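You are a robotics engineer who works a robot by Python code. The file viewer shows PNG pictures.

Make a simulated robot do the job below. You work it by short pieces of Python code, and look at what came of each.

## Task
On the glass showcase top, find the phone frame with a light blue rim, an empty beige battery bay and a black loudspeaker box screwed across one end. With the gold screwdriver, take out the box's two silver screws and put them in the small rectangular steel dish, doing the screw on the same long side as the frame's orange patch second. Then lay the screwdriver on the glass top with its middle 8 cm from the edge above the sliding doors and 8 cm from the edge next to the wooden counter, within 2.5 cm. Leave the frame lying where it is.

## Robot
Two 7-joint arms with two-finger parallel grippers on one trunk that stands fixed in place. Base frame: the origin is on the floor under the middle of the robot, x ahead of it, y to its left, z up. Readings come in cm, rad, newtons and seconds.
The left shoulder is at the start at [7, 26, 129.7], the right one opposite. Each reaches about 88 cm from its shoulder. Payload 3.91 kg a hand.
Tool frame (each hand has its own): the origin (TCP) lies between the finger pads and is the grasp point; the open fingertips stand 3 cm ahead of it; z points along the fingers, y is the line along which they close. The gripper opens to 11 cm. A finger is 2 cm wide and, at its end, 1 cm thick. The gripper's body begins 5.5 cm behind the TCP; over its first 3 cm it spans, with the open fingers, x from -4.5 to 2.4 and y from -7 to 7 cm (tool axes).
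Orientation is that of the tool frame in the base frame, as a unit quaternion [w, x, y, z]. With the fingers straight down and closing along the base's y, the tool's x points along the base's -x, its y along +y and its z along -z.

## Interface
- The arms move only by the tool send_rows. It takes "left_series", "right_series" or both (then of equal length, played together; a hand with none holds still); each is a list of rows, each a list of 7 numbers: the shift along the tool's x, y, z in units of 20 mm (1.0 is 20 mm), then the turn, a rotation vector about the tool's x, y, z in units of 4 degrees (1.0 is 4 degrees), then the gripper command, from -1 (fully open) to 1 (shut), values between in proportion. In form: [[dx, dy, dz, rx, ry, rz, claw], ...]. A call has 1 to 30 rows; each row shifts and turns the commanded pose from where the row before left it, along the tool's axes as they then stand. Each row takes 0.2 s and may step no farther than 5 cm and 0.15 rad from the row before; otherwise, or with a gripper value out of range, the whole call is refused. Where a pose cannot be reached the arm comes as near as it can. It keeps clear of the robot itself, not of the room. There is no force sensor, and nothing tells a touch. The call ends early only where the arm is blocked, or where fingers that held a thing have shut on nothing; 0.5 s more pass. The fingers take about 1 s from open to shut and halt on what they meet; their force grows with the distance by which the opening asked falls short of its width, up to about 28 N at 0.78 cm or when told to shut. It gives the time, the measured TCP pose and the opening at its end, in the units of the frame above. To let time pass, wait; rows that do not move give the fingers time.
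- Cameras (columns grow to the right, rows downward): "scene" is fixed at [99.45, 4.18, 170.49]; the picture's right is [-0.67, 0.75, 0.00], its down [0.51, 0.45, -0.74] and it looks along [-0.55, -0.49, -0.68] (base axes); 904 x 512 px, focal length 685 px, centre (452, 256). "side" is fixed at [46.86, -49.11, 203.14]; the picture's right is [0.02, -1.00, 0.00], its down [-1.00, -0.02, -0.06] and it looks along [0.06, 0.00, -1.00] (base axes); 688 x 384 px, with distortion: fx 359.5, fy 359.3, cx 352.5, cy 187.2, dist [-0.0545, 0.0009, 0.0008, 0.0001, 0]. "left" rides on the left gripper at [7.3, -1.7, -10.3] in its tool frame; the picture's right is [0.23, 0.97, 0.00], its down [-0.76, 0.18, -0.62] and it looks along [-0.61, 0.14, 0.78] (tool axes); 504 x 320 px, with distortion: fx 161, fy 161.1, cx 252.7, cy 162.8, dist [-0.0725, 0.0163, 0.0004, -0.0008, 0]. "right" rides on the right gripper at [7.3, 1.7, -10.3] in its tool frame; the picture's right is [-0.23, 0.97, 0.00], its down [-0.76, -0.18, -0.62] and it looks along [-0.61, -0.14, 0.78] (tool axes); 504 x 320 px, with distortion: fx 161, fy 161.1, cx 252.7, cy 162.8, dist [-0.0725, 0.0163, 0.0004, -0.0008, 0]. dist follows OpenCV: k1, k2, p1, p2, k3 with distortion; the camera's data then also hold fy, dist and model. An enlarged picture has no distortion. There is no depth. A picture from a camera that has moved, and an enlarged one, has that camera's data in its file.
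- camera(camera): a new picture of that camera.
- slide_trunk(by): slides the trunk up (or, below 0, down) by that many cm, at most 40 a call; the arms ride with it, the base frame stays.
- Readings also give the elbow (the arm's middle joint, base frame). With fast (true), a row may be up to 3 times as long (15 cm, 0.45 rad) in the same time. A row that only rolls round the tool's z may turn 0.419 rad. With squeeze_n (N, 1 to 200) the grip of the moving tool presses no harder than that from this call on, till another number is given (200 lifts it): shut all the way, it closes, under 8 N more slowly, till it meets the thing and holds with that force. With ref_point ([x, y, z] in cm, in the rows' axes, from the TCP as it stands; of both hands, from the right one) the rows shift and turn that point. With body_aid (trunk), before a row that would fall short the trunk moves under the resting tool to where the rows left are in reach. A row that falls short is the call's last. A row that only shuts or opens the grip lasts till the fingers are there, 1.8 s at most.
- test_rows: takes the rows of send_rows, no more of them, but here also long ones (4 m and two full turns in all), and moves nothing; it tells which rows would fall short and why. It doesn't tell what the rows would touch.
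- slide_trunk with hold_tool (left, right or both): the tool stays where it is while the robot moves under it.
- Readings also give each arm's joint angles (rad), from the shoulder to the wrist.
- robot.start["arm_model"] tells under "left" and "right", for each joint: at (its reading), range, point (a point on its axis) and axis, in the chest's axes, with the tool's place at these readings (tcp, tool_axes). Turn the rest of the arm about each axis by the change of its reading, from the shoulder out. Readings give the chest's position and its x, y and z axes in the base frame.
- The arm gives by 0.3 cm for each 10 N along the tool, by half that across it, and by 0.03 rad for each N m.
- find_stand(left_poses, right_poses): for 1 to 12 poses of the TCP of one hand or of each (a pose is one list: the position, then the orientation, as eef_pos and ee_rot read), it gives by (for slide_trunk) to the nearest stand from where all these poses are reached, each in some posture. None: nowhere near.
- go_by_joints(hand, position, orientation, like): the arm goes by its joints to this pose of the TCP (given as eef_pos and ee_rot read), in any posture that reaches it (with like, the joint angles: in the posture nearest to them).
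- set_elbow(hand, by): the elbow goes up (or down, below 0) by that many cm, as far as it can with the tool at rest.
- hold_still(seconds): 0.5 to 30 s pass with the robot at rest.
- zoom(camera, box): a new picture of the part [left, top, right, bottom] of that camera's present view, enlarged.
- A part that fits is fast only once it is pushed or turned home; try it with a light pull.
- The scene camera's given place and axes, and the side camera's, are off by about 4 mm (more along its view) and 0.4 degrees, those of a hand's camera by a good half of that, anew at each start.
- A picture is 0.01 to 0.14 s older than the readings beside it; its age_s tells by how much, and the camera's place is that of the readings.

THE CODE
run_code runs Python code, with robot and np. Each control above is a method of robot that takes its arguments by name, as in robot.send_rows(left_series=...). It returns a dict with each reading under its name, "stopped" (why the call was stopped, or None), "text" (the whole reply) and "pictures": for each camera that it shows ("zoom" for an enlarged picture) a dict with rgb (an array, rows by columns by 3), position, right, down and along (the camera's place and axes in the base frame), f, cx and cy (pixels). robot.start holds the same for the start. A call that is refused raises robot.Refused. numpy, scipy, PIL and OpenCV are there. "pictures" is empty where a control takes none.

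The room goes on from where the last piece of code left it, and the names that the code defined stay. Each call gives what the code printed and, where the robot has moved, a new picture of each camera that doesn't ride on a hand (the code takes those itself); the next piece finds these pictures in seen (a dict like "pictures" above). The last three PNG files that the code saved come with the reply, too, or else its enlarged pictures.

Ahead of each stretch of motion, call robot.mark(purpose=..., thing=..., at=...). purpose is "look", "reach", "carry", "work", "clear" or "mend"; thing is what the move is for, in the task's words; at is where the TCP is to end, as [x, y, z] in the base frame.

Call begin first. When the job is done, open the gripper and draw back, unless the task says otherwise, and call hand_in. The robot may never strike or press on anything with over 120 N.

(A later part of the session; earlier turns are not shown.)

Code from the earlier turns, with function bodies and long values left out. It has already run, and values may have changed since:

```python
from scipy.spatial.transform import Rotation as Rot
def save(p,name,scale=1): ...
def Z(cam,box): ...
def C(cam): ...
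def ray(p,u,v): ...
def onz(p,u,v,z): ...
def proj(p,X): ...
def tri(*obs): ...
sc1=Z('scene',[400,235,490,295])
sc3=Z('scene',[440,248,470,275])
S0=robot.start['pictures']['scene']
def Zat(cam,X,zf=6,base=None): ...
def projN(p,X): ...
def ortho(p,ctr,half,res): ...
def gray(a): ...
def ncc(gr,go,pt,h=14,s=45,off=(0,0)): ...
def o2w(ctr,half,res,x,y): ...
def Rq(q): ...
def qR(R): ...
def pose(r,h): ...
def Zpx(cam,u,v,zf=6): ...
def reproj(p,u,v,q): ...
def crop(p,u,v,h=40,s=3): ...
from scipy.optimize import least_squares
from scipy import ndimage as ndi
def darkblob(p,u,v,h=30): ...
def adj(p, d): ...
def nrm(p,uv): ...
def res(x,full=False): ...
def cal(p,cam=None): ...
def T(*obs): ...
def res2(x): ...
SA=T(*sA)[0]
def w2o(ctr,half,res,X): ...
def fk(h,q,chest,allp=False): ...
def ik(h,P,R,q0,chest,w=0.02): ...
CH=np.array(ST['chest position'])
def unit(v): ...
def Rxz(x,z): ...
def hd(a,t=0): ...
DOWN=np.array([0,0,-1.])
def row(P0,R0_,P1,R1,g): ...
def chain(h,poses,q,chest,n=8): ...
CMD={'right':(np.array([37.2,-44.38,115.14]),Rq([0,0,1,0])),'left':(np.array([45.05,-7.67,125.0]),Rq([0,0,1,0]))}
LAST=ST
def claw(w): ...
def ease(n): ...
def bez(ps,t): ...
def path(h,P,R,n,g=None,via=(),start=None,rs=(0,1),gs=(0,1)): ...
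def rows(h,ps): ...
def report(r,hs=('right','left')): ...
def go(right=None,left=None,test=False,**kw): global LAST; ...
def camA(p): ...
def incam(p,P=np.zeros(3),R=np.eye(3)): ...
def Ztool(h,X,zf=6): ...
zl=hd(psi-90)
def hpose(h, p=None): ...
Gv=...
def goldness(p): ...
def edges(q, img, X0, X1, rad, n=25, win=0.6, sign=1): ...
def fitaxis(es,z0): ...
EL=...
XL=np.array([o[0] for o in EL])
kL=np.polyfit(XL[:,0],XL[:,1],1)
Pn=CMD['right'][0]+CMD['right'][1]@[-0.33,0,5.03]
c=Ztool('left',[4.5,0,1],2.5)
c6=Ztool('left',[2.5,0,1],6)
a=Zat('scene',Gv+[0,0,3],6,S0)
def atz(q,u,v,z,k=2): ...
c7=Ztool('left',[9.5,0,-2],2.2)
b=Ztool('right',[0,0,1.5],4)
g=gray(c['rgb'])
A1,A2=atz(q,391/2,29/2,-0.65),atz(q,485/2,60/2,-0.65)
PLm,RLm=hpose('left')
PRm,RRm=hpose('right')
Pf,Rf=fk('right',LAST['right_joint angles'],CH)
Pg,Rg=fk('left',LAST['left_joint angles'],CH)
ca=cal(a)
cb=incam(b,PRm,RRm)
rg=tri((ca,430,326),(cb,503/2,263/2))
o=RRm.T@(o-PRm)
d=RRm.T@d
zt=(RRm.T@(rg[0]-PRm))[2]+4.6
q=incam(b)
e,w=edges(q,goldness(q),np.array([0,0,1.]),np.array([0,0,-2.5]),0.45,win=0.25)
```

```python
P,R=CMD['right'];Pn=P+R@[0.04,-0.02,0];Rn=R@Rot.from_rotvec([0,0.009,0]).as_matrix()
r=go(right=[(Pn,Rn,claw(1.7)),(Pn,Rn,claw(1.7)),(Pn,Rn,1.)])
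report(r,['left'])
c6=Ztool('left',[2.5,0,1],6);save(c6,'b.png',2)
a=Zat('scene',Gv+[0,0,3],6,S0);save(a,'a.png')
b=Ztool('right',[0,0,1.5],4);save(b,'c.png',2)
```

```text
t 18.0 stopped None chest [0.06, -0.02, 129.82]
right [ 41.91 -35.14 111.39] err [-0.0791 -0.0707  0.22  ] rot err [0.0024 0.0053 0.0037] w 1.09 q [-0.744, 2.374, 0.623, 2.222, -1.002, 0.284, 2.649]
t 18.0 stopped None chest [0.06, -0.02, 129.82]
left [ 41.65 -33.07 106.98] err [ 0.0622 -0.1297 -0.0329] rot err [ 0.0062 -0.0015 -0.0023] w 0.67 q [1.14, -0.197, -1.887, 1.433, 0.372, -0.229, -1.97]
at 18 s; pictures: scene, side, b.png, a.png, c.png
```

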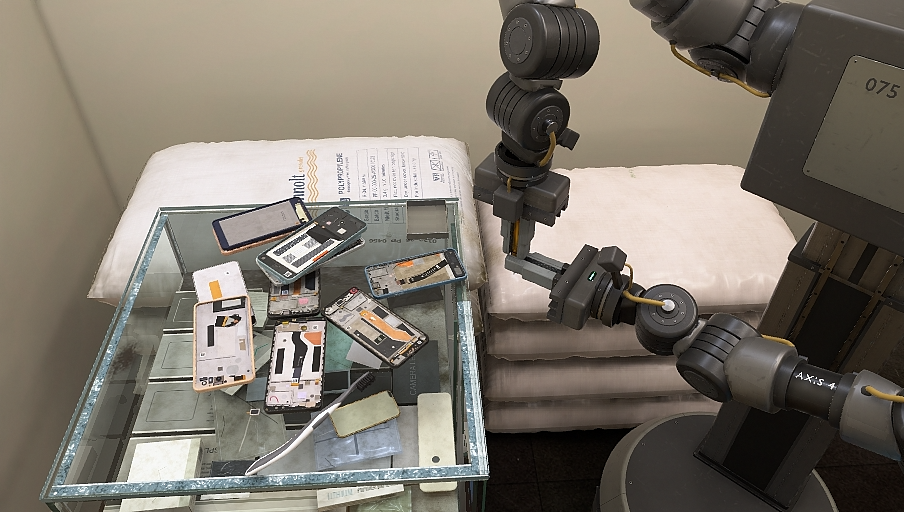

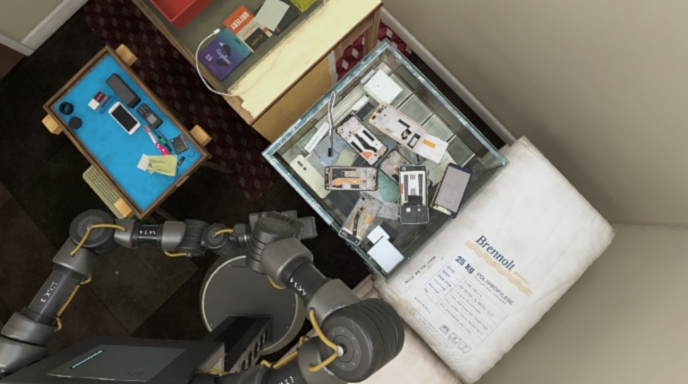

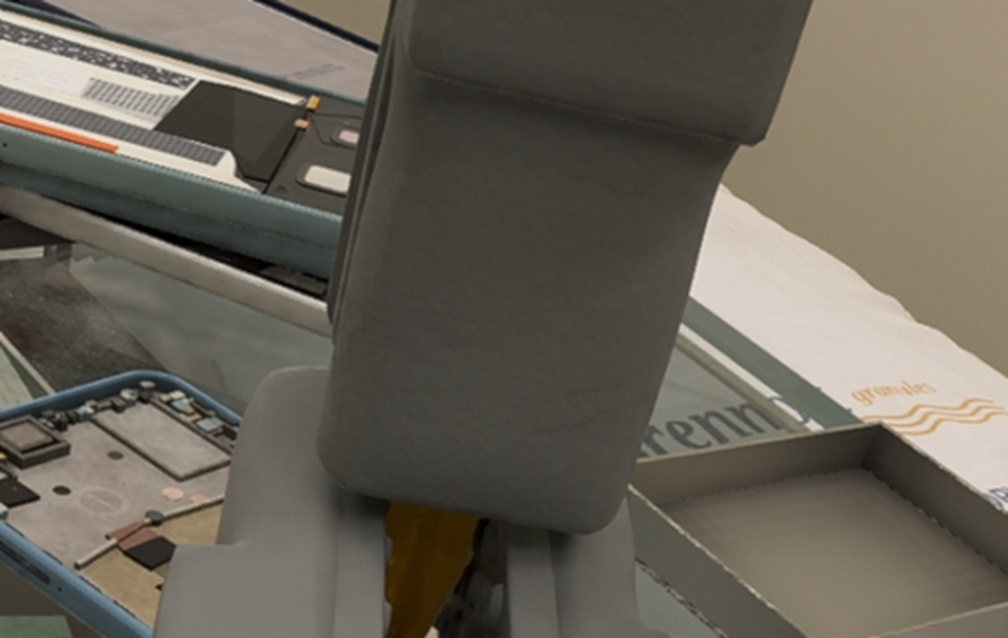

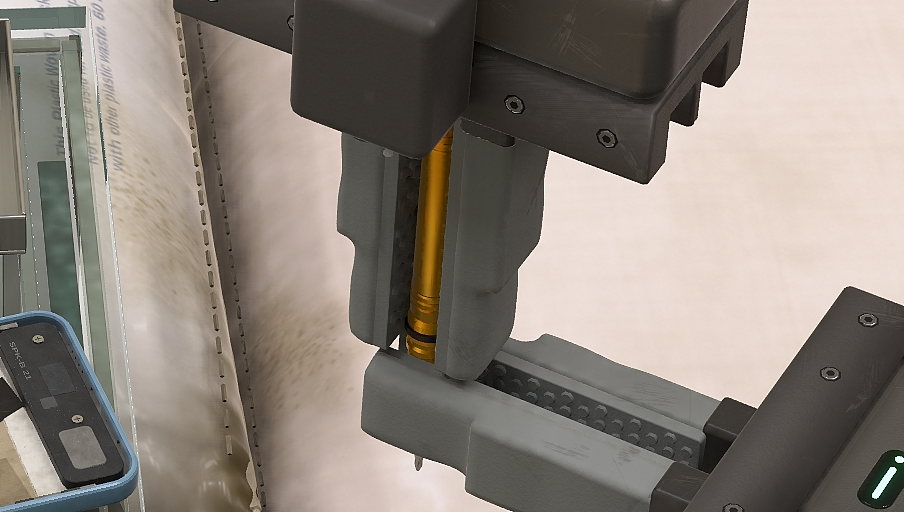

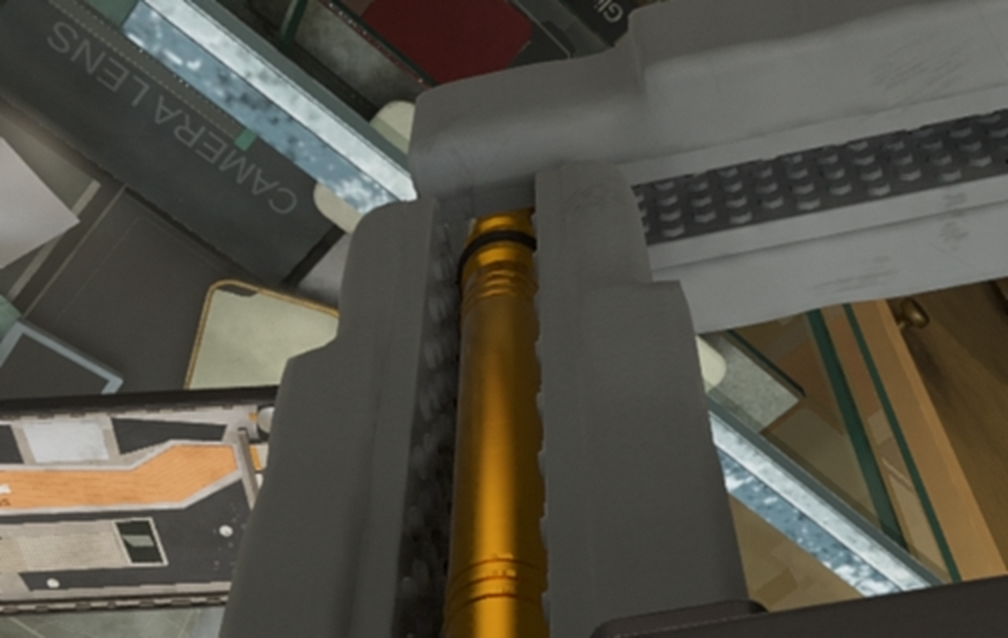

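```python
TIP=np.array([0,0,7.25])
Rw=Rxz(-hd(-8),DOWN);Pw=SA+[0,0,7.25+0.7]
robot.mark(purpose='carry',thing='gold screwdriver',at=list(map(float,Pw)))
g=claw(3.);Lw=(CMD['left'][0]-zl*4,CMD['left'][1])
pl=[(*CMD['left'],g)]+path('left',*Lw,8,claw(6.5),start=(*CMD['left'],g))
pr=[(*CMD['right'],1.)]*2+path('right',Pw,Rw,12,via=[CMD['right'][0]+zl*6,Pw+[0,0,5]])
r=go(right=pr,left=pl)
def look(X,name='a.png',h=45,s=5):
    a=Zat('scene',X,6,S0);b=Ztool('right',TIP,6);Lb=C('left');c=Zat('left',X,6,Lb)
    cs=[proj(cal(a),X),proj(incam(b),TIP),proj(cal(c),X)]
    save(np.hstack([crop(p,*k,h,s) for p,k in zip((a,b,c),cs)]),name);print('centres',cs)
    return (a,b,c),cs
if r:
    V,cs=look(SA+[0,0,0.3]);save(V[1],'b.png',2);save(V[2],'c.png',2)
```

```text
t 21.5 stopped None chest [0.02, -0.07, 129.67]
right [ 39.39 -47.79 103.7 ] err [ 0.0111 -0.0401  0.0155] rot err [ 0.002  -0.0001  0.0036] w 1.09 q [-0.744, 2.056, 0.403, 2.093, -1.056, 0.117, 2.532]
left [ 40.95 -29.02 106.99] err [ 0.0568 -0.0189 -0.0229] rot err [ 0.0002 -0.002  -0.0003] w 6.42 q [1.143, -0.094, -1.901, 1.588, 0.407, -0.269, -2.019]
centres [array([434.6889, 274.4227]), array([251.5814, 161.866 ]), array([249.6357, 164.9926])]
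at 22 s; pictures: scene, side, a.png, b.png, c.png
```

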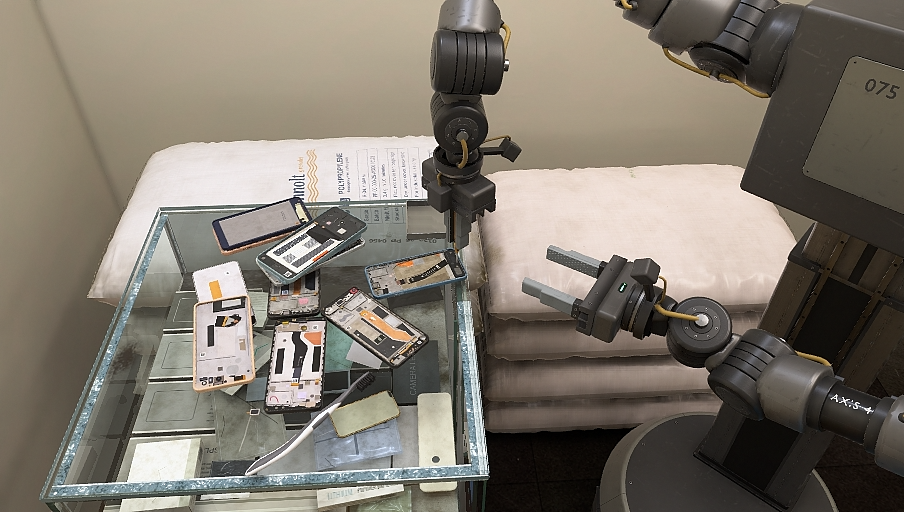

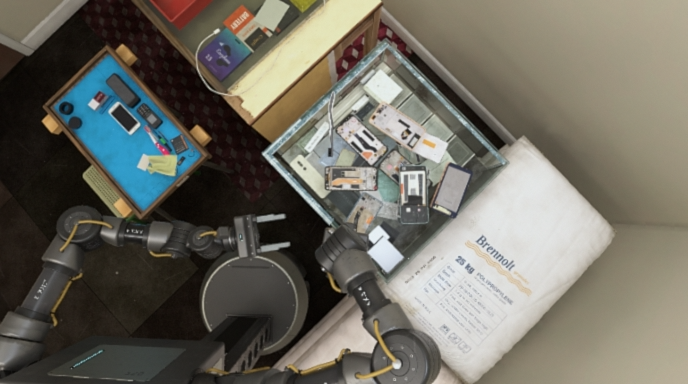

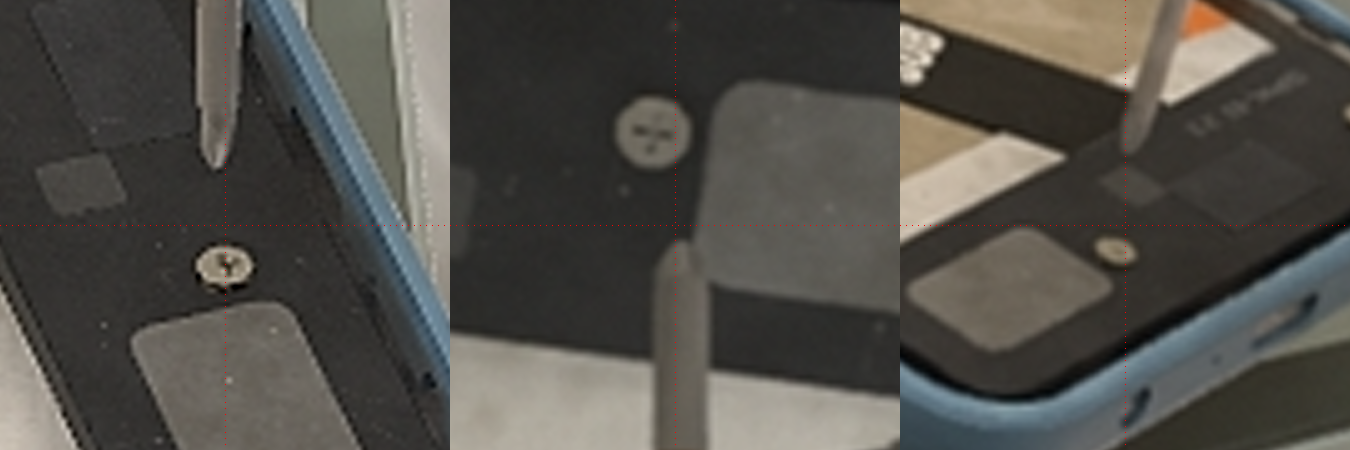

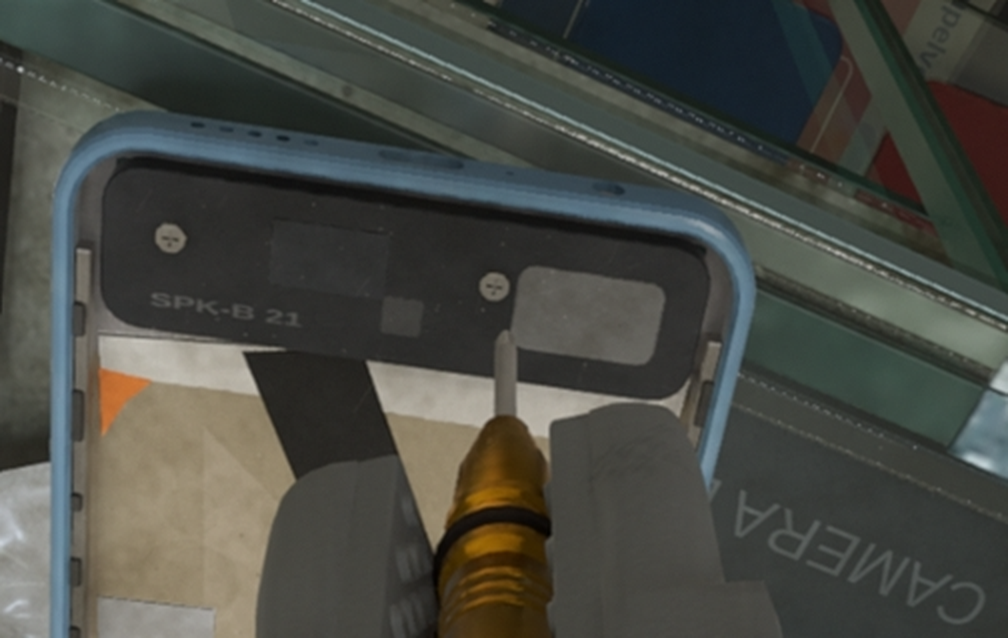

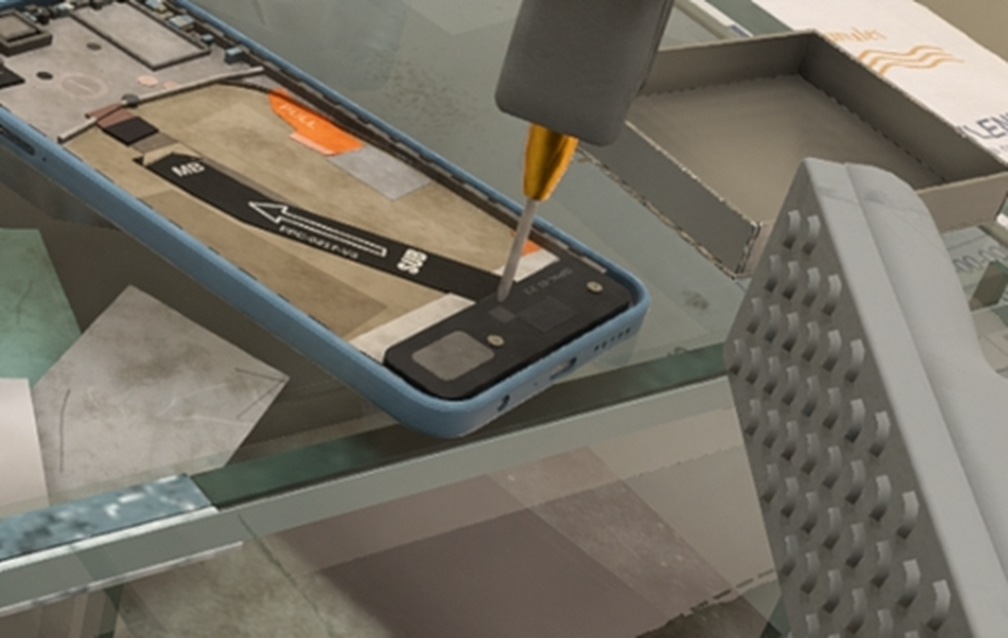

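```python
def cams(V): return [cal(V[0]),incam(V[1],*CMD['right']),incam(V[2],*hpose('left',V[2]))]
def px(cs,pts,h=45,s=5): return [cs[i]+(np.array(p,float)-[2*h*s*i,0]+0.5-h*s)/s for i,p in enumerate(pts)]
def rel(V,X,ref,obj):
    qs=cams(V);f=lambda d:np.concatenate([proj(q,X+d)-proj(q,X)-(o-r_) for q,r_,o in zip(qs,ref,obj) if r_ is not None and o is not None])
    s=least_squares(f,np.zeros(3));return s.x,s.fun
ref=px(cs,[(224,265),(653,133),(1114,250)]);ob=px(cs,[(216,168),(682,242),(1129,152)])
dd,f=rel(V,SA,ref,ob);print(dd,f)
qs=cams(V);print('screw',tri(*[(q,*r_) for q,r_ in zip(qs,ref)]))
print('tip in tool',[atz(incam(V[1]),*ob[1],z) for z in (7.15,7.25,7.35)],'by cmd',CMD['right'][1].T@(SA+dd-CMD['right'][0]))
o1=ortho(qs[1],atz(qs[1],*ref[1],SA[2]),0.3,0.0015)[0];o0=ortho(cal(sc3),atz(cal(sc3),487,330,SA[2]),0.3,0.0015)[0]
o2=ortho(qs[1],atz(qs[1],170/2,238/2,SA[2]),0.3,0.0015)[0]
save(np.hstack([o0,o1,o2]),'a.png')
z1=Zat('scene',SA+dd,12,cal(S0));z2=Ztool('right',TIP,14);z3=Zat('left',SA+dd,14,cal(dict(C('left'),cam='left')));print(z1['f'],z2['f'],z3['f'])
save(np.hstack([crop(z1,*proj(cal(z1),SA+dd+[0,0,.15]),30,7),crop(z2,*proj(incam(z2),TIP-[0,0,.3]),30,7),crop(z3,*proj(cal(z3),SA+dd+[0,0,.15]),30,7)]),'b.png')
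```

```text
[0.1317 0.0683 0.8489] [ 0.5023 -0.3125 -0.2655  0.3039 -0.5243  0.5017]
screw (array([ 39.3443, -47.8114,  95.6667]), [0.025, 0.048, 0.066])
tip in tool [array([-0.0352,  0.0223,  7.15  ]), array([-0.0783,  0.0119,  7.25  ]), array([-0.1214,  0.0015,  7.35  ])] by cmd [-0.1209  0.086   7.1011]
8207.5 2200.5 2234.6
at 22 s; pictures: a.png, b.png
```

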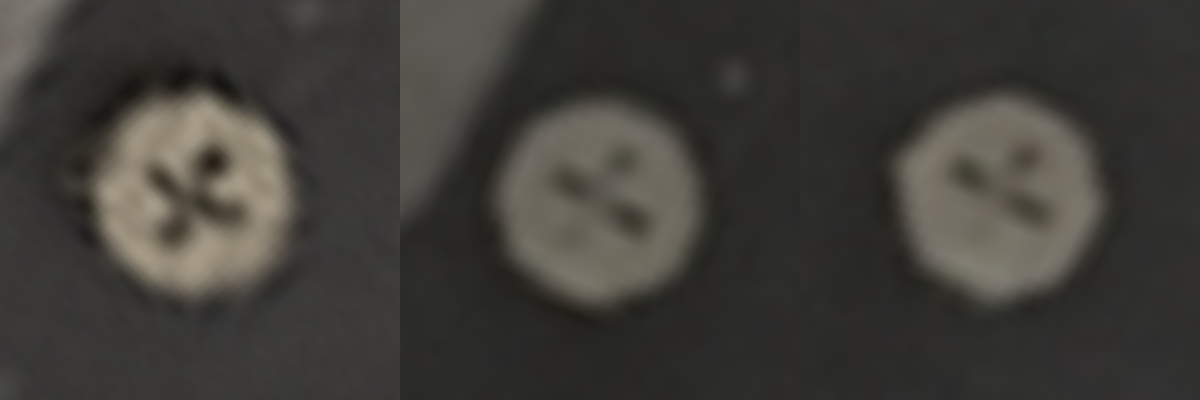

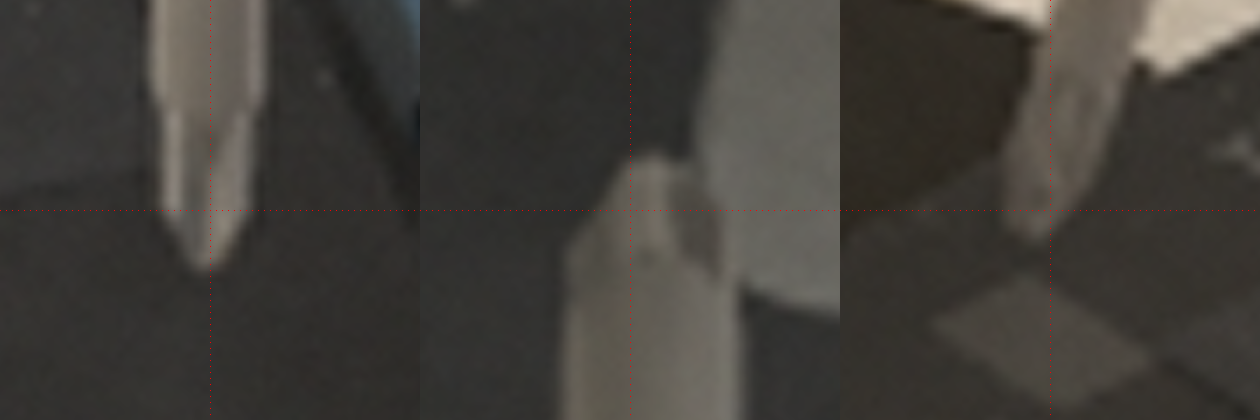

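```python
P,R=CMD['right'];q=qs[2];g=gray(q['rgb'])
tipw=SA+dd;sh=atz(q,*ob[2],tipw[2])-tipw
def inR(q,u,v,y):
    o,d=ray(q,u,v);o=R.T@(o-P);d=R.T@d;return o+d*(y-o[1])/d[1]
print('tip',inR(q,*ob[2],0),'collet',inR(q,533/2,198/2,0),'top of cone',inR(q,553/2,133/2,0))
for (a1,a2) in (((499,85),(624,118)),((510,50),(633,85))):
    A1,A2=inR(q,a1[0]/2,a1[1]/2,1.1),inR(q,a2[0]/2,a2[1]/2,1.1);print(A1,A2,(A1+A2)/2)
Lb=C('left');z=Zat('left',P+[0,1.5,1.5],2.2,Lb);save(z,'a.png',2)
z6=Zat('scene',P+[0,0,-0.5],5,S0);save(z6,'b.png')
print([proj(cal(z6),P+R@np.array(X)) for X in ([-2.35,2.521,-6.4265],[-2.35,4.595,-6.4265],[-0.948,-0.64,2.983],[0,0,7.2])],proj(cal(z6),tipw))
```

```text
tip [-0.1496  0.      7.1398] collet [-0.1723  0.      4.9733] top of cone [-0.1883  0.      3.6904]
[-1.1534  1.1     2.6752] [0.9253 1.1    2.4776] [-0.1141  1.1     2.5764]
[-1.1444  1.1     2.0423] [0.889  1.1    1.8973] [-0.1277  1.1     1.9698]
[array([434.6148, 163.1088]), array([483.2188, 198.9455]), array([399.7878, 335.204 ]), array([435.6823, 432.7132])] [434.5706 433.546 ]
at 22 s; pictures: a.png, b.png
```

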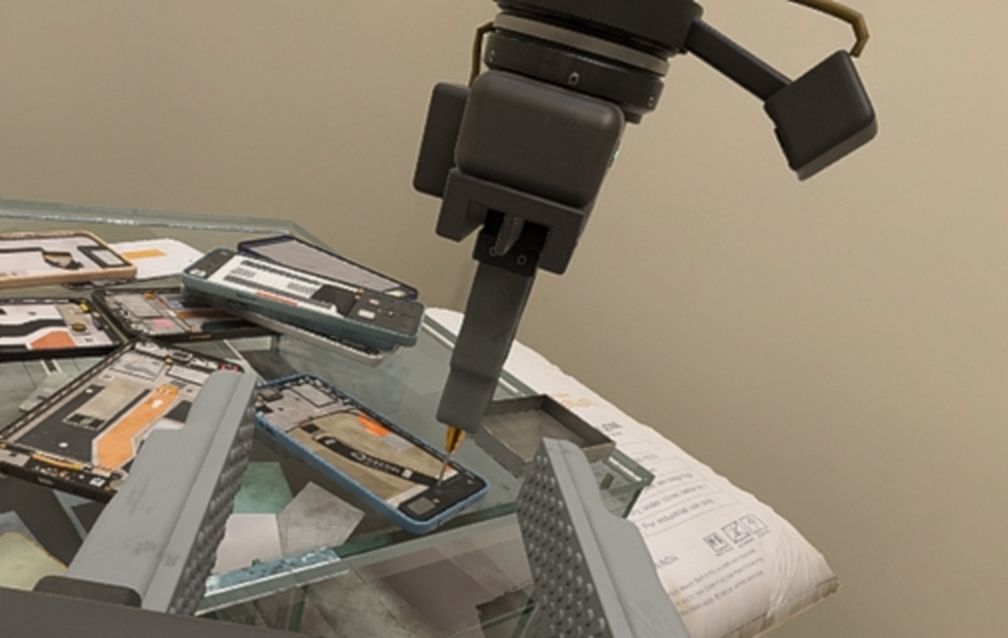

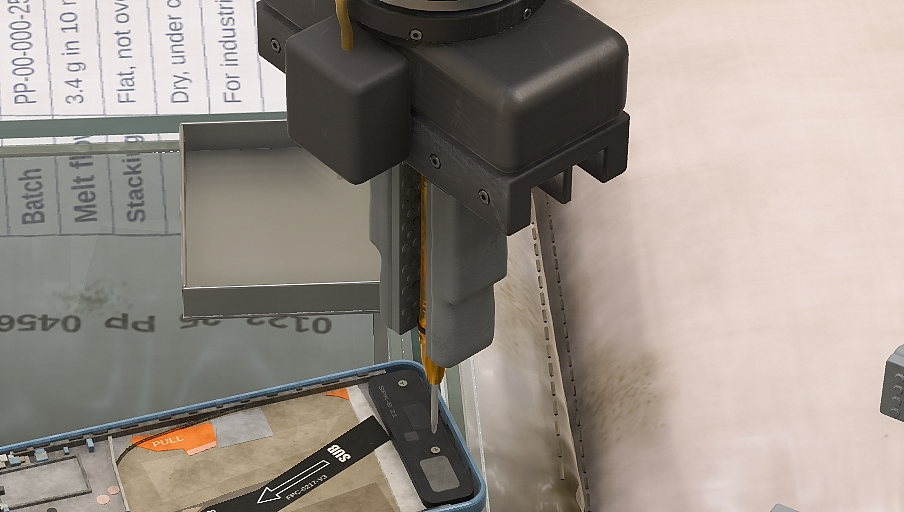

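```python
TIP=np.array([-0.05,0.015,7.19])
def tipcmd(): P,R=CMD['right'];return P+R@TIP
def at(tp,yaw): R=Rxz(-hd(yaw),DOWN);return (np.array(tp)-R@TIP,R,1.)
def tpath(tp,yaw,n,t0=None,y0=None):
    t0=tipcmd() if t0 is None else t0;y0=YAW if y0 is None else y0
    return [at(t0+(tp-t0)*t,y0+(yaw-y0)*t) for t in ease(n)]
YAW=-8;TA=tipcmd()-dd;print(TA)
robot.mark(purpose='work',thing='first silver screw',at=list(map(float,at(TA,-20)[0])))
r=go(right=tpath(TA+[0,0,0.25],-20,4));YAW=-20
V,cs=look(SA+[0,0,0.3])
```

```text
[ 39.2988 -47.8103  95.6456]
t 22.6 stopped None chest [0.01, -0.08, 129.67]
right [ 39.26 -47.77 103.12] err [0.0133 0.0373 0.0344] rot err [ 0.0043  0.0013 -0.0026] w 1.09 q [-0.763, 2.049, 0.408, 2.087, -1.051, 0.105, 2.738]
centres [array([434.6889, 274.4227]), array([251.7976, 161.6897]), array([249.729 , 165.0441])]
at 23 s; pictures: scene, side, a.png
```

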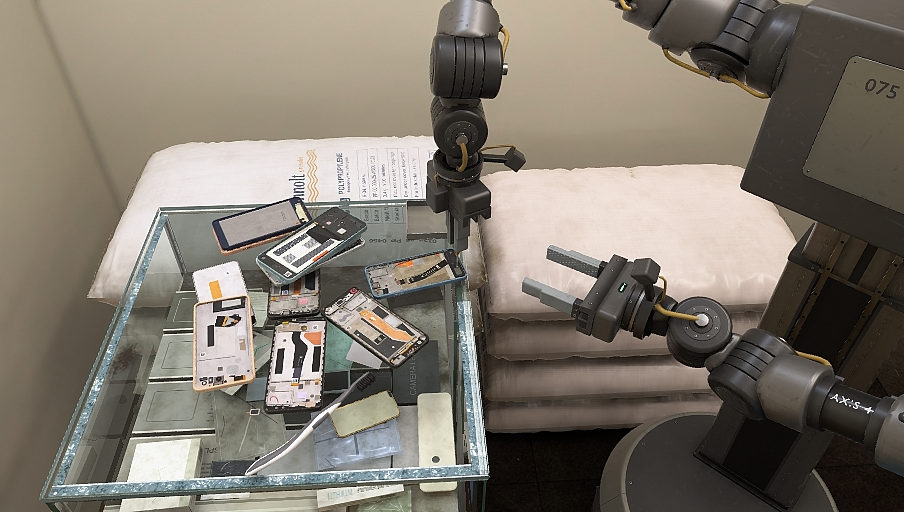

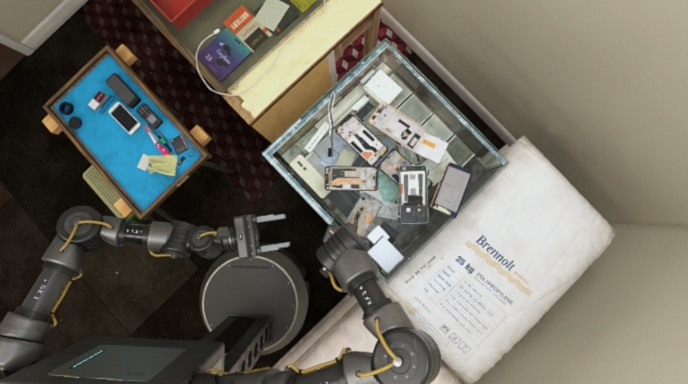

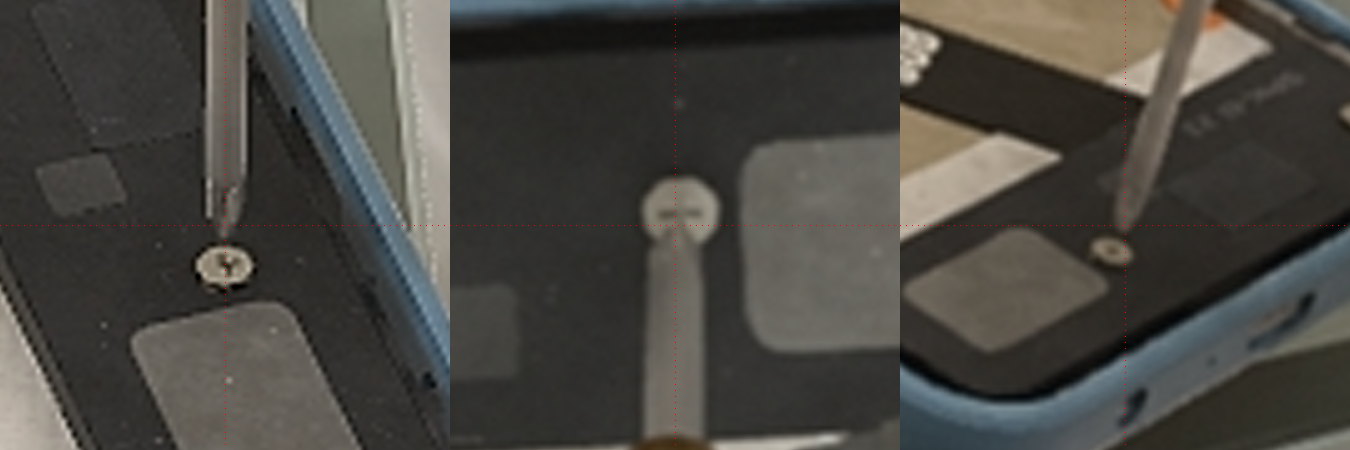

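```python
tipR=ob[1].copy();VR0=None
ref=px(cs,[(224,265),(681,212),(1111,250)]);ob=px(cs,[(225,238),(675,225),(1121,232)])
dd,f=rel(V,SA,ref,ob);print(dd,f, tipcmd()-dd)
```

```text
[-0.0277 -0.0128  0.165 ] [ 0.1832  0.0987 -0.0903  0.1082 -0.0255 -0.025 ] [ 39.3265 -47.7975  95.7306]
at 23 s; pictures: none, as the robot has not moved
```

```python
TA=tipcmd()-dd;V0,cs0=V,cs
def handshot(X): return Zat('scene',X+[0,0,7],5,S0),Zpx('left',*proj(LB,X+[0,0,3]),6)
LB=C('left');H0=handshot(SA)
r=go(right=tpath(TA+[0,0,-0.22],-20,3))
V,cs=look(SA+[0,0,0.3]);H1=handshot(SA)
def shift(p0,p1,pt,h=12,s=20):
    m=ncc(gray(p0['rgb']),gray(p1['rgb']),(int(pt[0]),int(pt[1])),h,s);return None if m is None else np.array([m[0]-int(pt[0]),m[1]-int(pt[1]),m[2]])
P,R=CMD['right']
for X in ([-2.35,4.595,-6.6],[0,0,4.6]):
    pt=proj(cal(H0[0]),P+R@np.array(X));print(shift(H0[0],H1[0],pt),'px per cm down',proj(cal(H0[0]),P+R@np.array(X)+DOWN)-pt)
print('in hand',shift(V0[1],V[1],(252,235),20))
```

```text
t 23.6 stopped None chest [-0.02, -0.05, 129.67]
right [ 39.35 -47.74 103.03] err [0.0756 0.0545 0.3294] rot err [ 0.002  -0.0003 -0.0026] w 1.09 q [-0.771, 2.049, 0.407, 2.087, -1.044, 0.096, 2.737]
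centres [array([434.6889, 274.4227]), array([251.7976, 161.6897]), array([249.6339, 164.9829])]
[-0.0221  7.2114  0.9429] px per cm down [-0.3669 27.4112]
[-0.1982  2.4657  0.8097] px per cm down [-0.2751 23.4375]
in hand [-0.0474 -0.0106  0.9984]
at 24 s; pictures: scene, side, a.png
```

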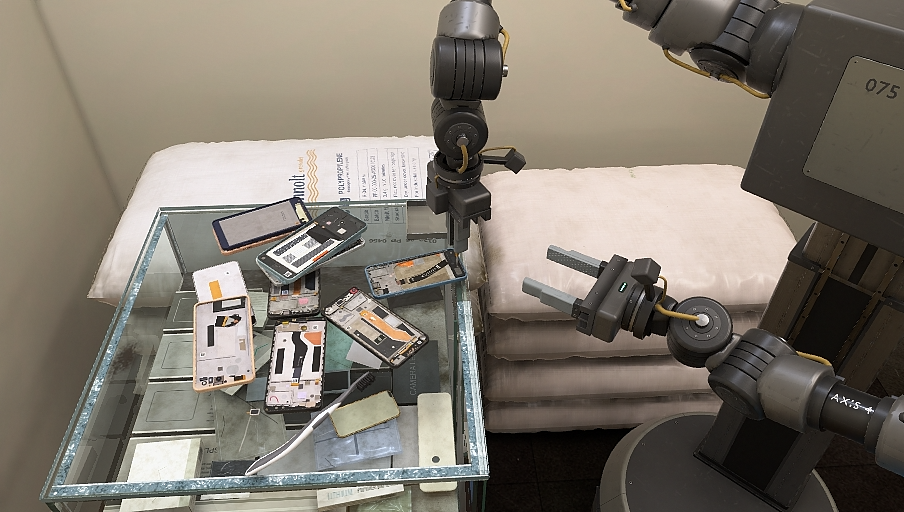

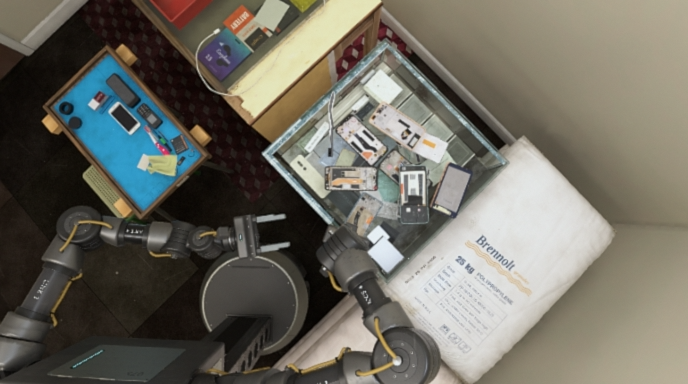

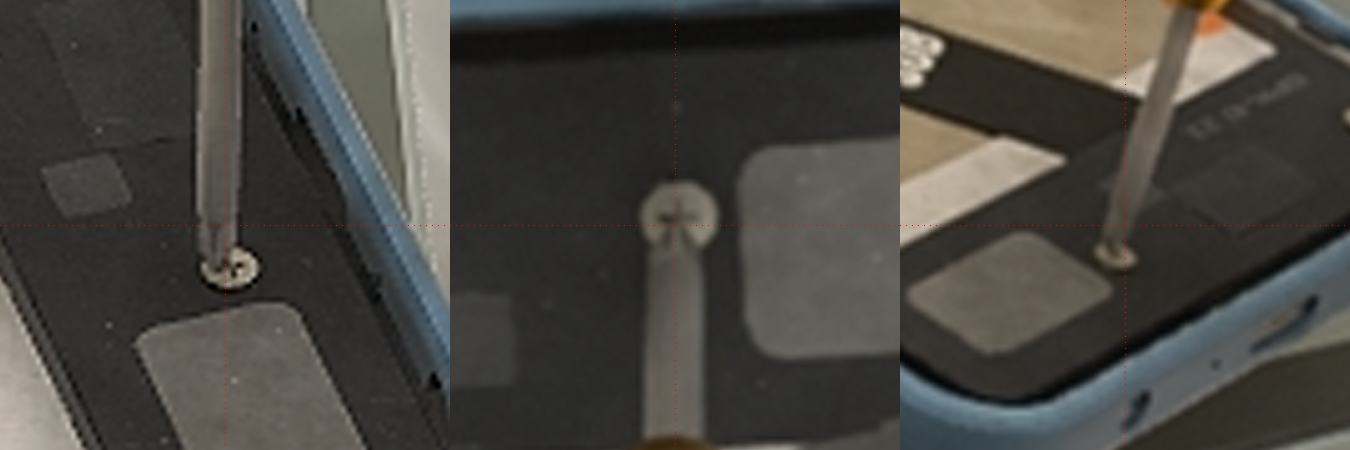

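```python
V,cs=look(SA+[0,0,0.1],h=22.5,s=10)
print(shift(V0[0],V[0],(440,310),25))
```

```text
centres [array([434.6259, 274.5339]), array([251.7976, 161.6897]), array([249.2848, 164.7079])]
[ 1.1781 -5.3052  0.9945]
at 24 s; pictures: a.png
```

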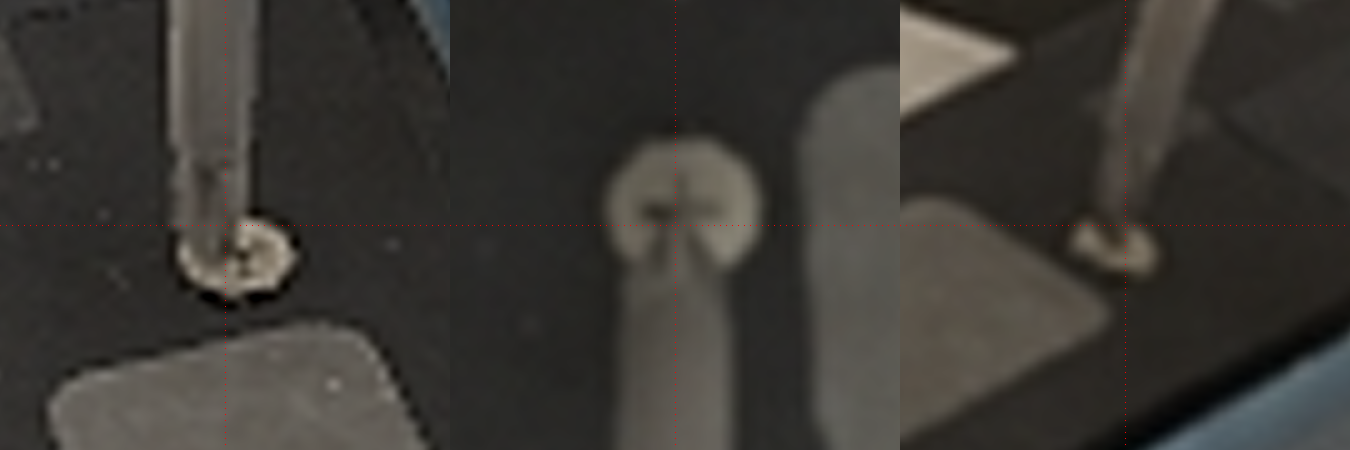

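```python
ref=px(cs,[(237,256),(683,207),(1114,247)],22.5,10);ob=px(cs,[(211,254),(675,225),(1113,240)],22.5,10)
dd,f=rel(V,SA,ref,ob);print(dd,f)
TA[:2]-=dd[:2]
F0=Zat('scene',[44,-51,95.5],6,S0)
r=go(right=tpath(TA+[0,0,-0.18],25,5));YAW=25
V,cs=look(SA+[0,0,0.1],h=22.5,s=10)
FP=[np.array([40.2,-47,95.7]),np.array([50.3,-54.5,95.4])]
def frame():
    F1=Zat('scene',[44,-51,95.5],6,S0);q=cal(F0);out=[]
    for X in FP:
        pt=proj(q,X);s=shift(F0,F1,pt,14,60);out.append(atz(q,*(pt+s[:2]),X[2])-X if s is not None else None)
    print('frame moved',out);return F1
save(frame(),'b.png')
```

```text
[ 0.0264 -0.0444 -0.0063] [ 0.6749  0.1122 -0.3542  0.288  -0.4945 -0.01  ]
t 25.0 stopped None chest [0.08, 0.05, 129.73]
right [ 39.34 -47.69 103.03] err [0.0789 0.0978 0.2894] rot err [-0.0011 -0.0043 -0.0031] w 1.09 q [-0.763, 2.059, 0.382, 2.093, -1.021, 0.091, 1.96]
centres [array([434.6259, 274.5339]), array([251.7976, 161.6897]), array([249.4151, 164.6614])]
frame moved [array([-0.0059, -0.0029,  0.    ]), array([-0.0011,  0.0013,  0.    ])]
at 25 s; pictures: scene, side, a.png, b.png
```

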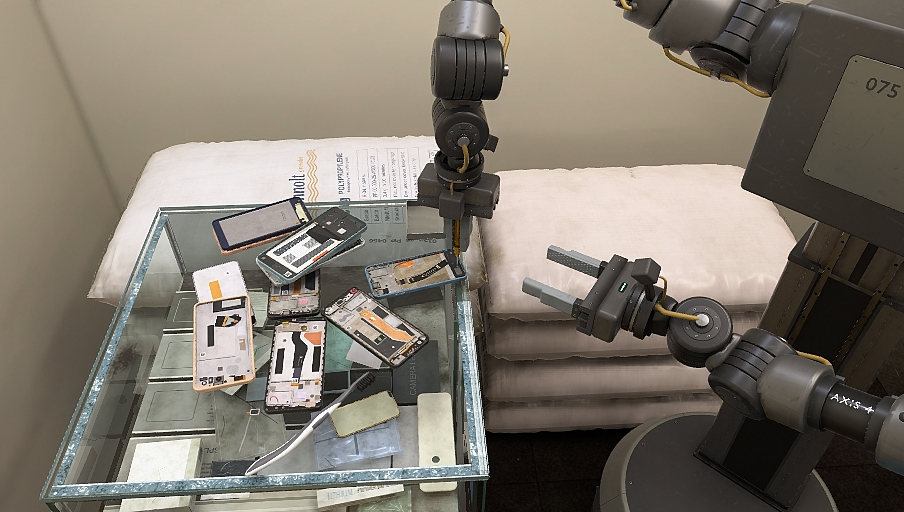

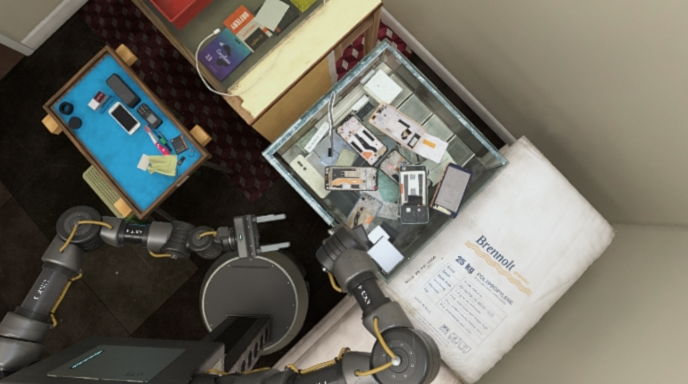

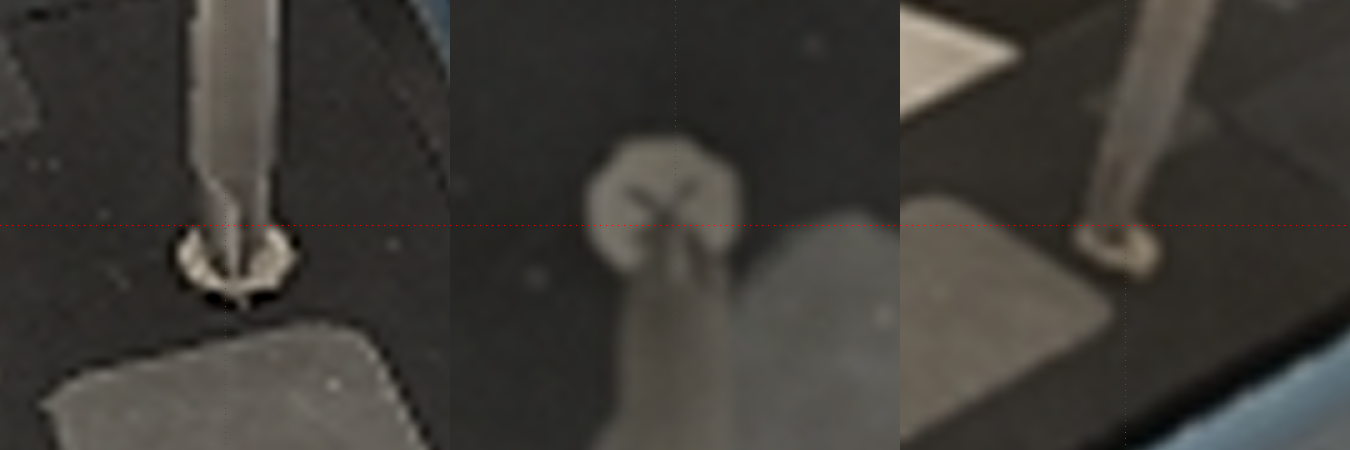

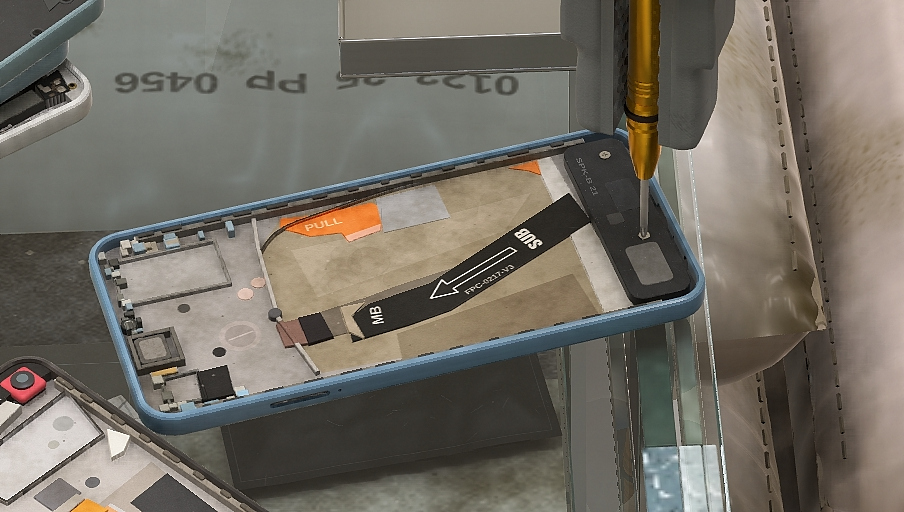

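```python
ref=px(cs,[(237,256),(664,205),(1118,246)],22.5,10);ob=px(cs,[(235,275),(675,225),(1103,242)],22.5,10)
dd,f=rel(V,SA,ref,ob);print(dd,f)
TA[:2]-=dd[:2]*0.8
r=go(right=tpath(TA+[0,0,-0.18],100,8));YAW=100
V,cs=look(SA+[0,0,0.1],h=22.5,s=10)
save(frame(),'b.png')
```

```text
[ 0.0454  0.0299 -0.0075] [-0.09   -0.291  -0.0743  0.2471  0.1453  0.6484]
t 26.8 stopped None chest [0.08, 0.05, 129.68]
right [ 39.34 -47.67 102.89] err [0.0528 0.1537 0.1494] rot err [-0.001  -0.0043 -0.0032] w 1.09 q [-0.735, 2.096, 0.316, 2.094, -0.963, 0.099, 0.656]
centres [array([434.6259, 274.5339]), array([251.7976, 161.6897]), array([249.3749, 164.9632])]
frame moved [array([-0.0032,  0.0001,  0.    ]), array([0.0005, 0.0015, 0.    ])]
at 27 s; pictures: scene, side, a.png, b.png
```

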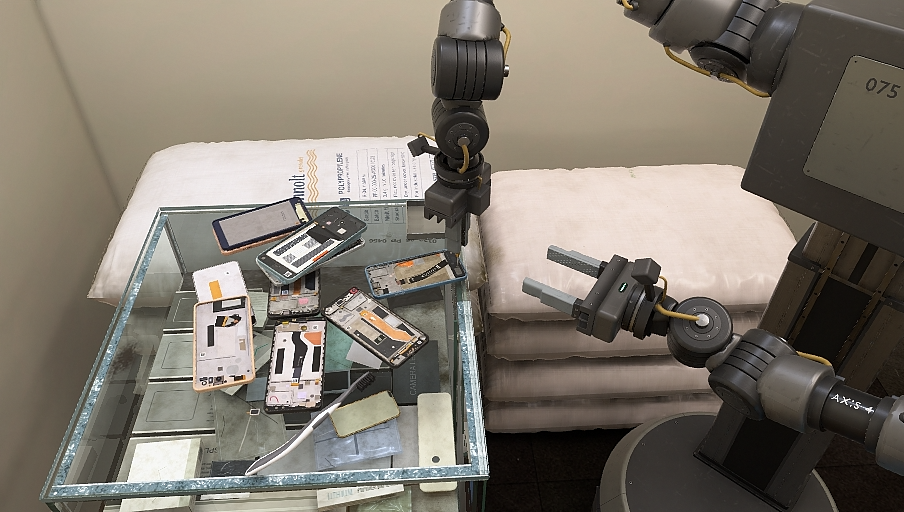

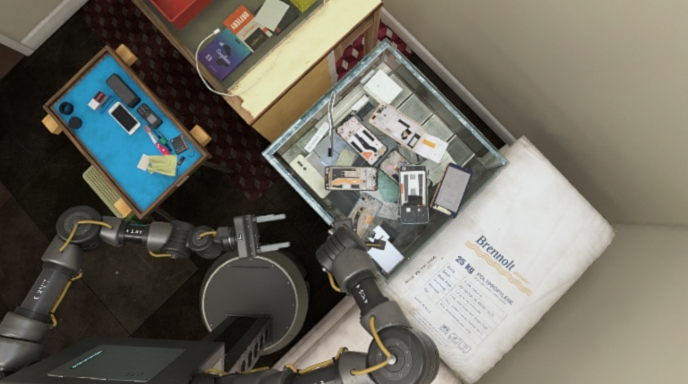

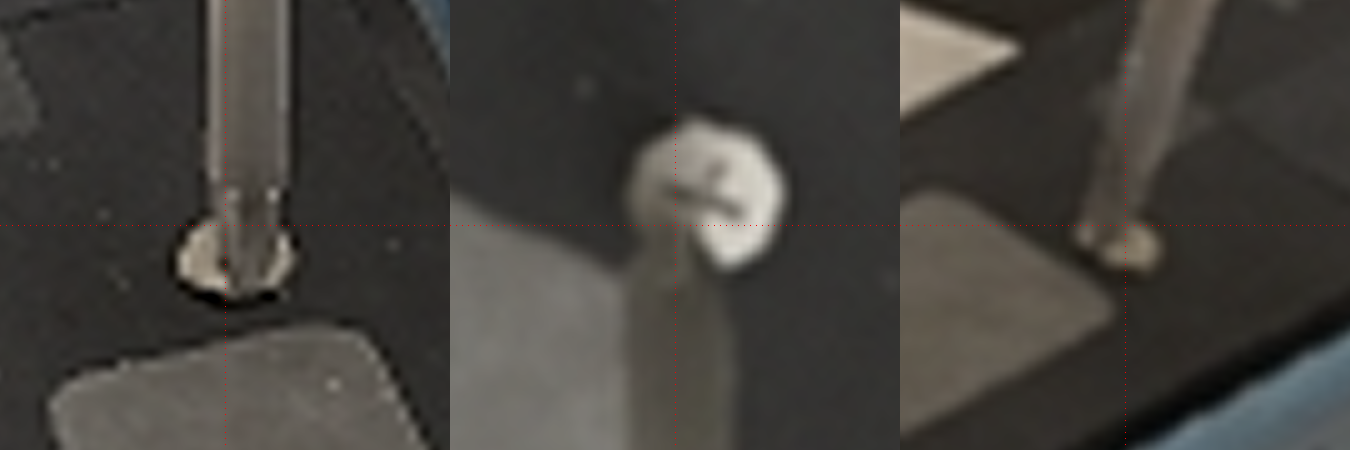

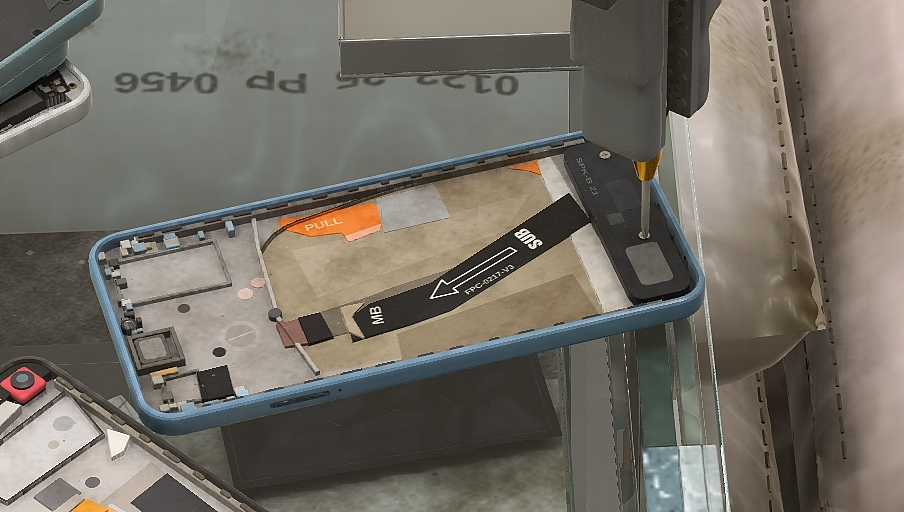

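```python
ref=px(cs,[(235,256),(707,194),(1118,243)],22.5,10);ob=px(cs,[(251,285),(675,225),(1098,247)],22.5,10)
dd,f=rel(V,SA,ref,ob);print(dd,f)
def head(p,pose_,uv,half=0.25):
    q=incam(p,*pose_[:2]);im=ortho(q,atz(q,*uv,SA[2]),half,half/200)[0].astype(float)
    g=im.mean(2);lo,hi=np.percentile(g,[25,99]);return np.clip((im-lo)/(hi-lo)*255,0,255).astype(np.uint8)
h0=head(V0[1],at(SA+[0,0,.17],-20),px(cs0,[(224,265),(681,212)])[1]);h1=head(V[1],at(SA,100),ref[1])
zz=Ztool('right',TIP,12);h2=head(zz,at(SA,100),reproj(V[1],*ref[1],zz))
save(np.hstack([h0,h1,h2]),'a.png')
# has the frame or the showcase given way?
F1=Z('scene',[400,235,490,295])
for nm,pt in (('screwB',(499,152)),('grille',(560,335)),('SUB',(390,272)),('MB',(175,380)),('dish corner',(480,32)),('glass edge',(655,440))):
    print(nm,shift(sc1,F1,pt,14,10))
```

```text
[ 0.0608  0.076  -0.0121] [-0.9667 -0.0641  0.3698  0.4288  0.0608  0.4975]
screwB [1.7023 0.357  0.9394]
grille [1.7821 0.3892 0.9969]
SUB [1.6607 0.2076 0.9884]
MB [1.6119 0.1459 0.9879]
dish corner None
glass edge [ 0.0081 -0.0288  0.9999]
at 27 s; pictures: a.png
```

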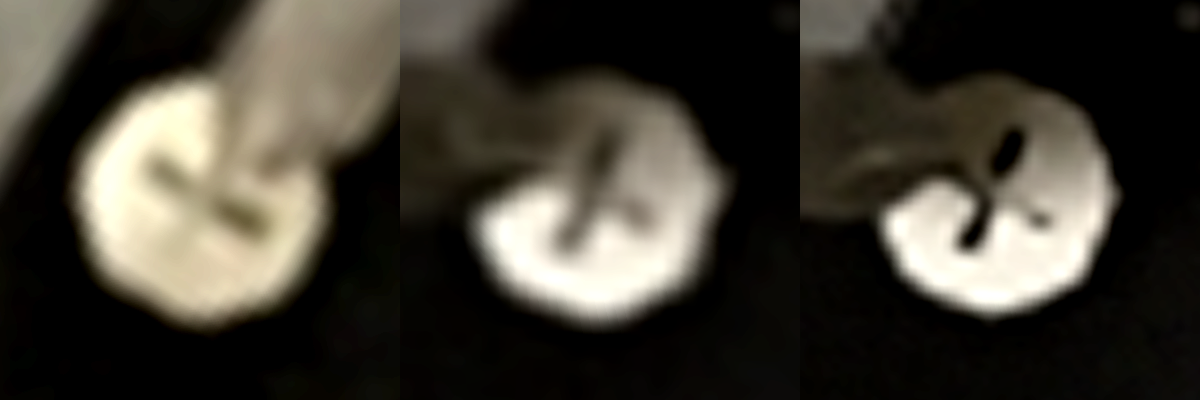

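```python
TA[:2]-=dd[:2]
robot.mark(purpose='mend',thing='first silver screw',at=list(map(float,at(TA,100)[0])))
r=go(right=tpath(TA+[0,0,0.06],100,2))
def look(X,name='a.png',h=45,s=5,zf=12):
    a=Zat('scene',X,zf,cal(S0));b=Ztool('right',TIP,zf);Lb=dict(C('left'),cam='left');c=Zat('left',X,zf,cal(Lb))
    cs=[proj(cal(a),X),proj(incam(b),TIP),proj(cal(c),X)]
    save(np.hstack([crop(p,*k,h,s) for p,k in zip((a,b,c),cs)]),name)
    return (a,b,c),cs
V,cs=look(SA+[0,0,0.1])
F1=Z('scene',[400,235,490,295])
for nm,pt in (('screwB',(499,152)),('grille',(560,335)),('MB',(175,380))): print(nm,shift(sc1,F1,pt,14,10))
```

```text
t 27.7 stopped None chest [0.02, 0.02, 129.55]
right [ 39.26 -47.78 102.99] err [0.0336 0.1196 0.0094] rot err [ 0.0018 -0.0041 -0.0032] w 1.09 q [-0.728, 2.093, 0.312, 2.096, -0.969, 0.101, 0.656]
screwB [1.7146 0.2073 0.9869]
grille [1.8066 0.2742 0.9978]
MB [1.6398 0.0959 0.9906]
at 28 s; pictures: scene, side, a.png
```

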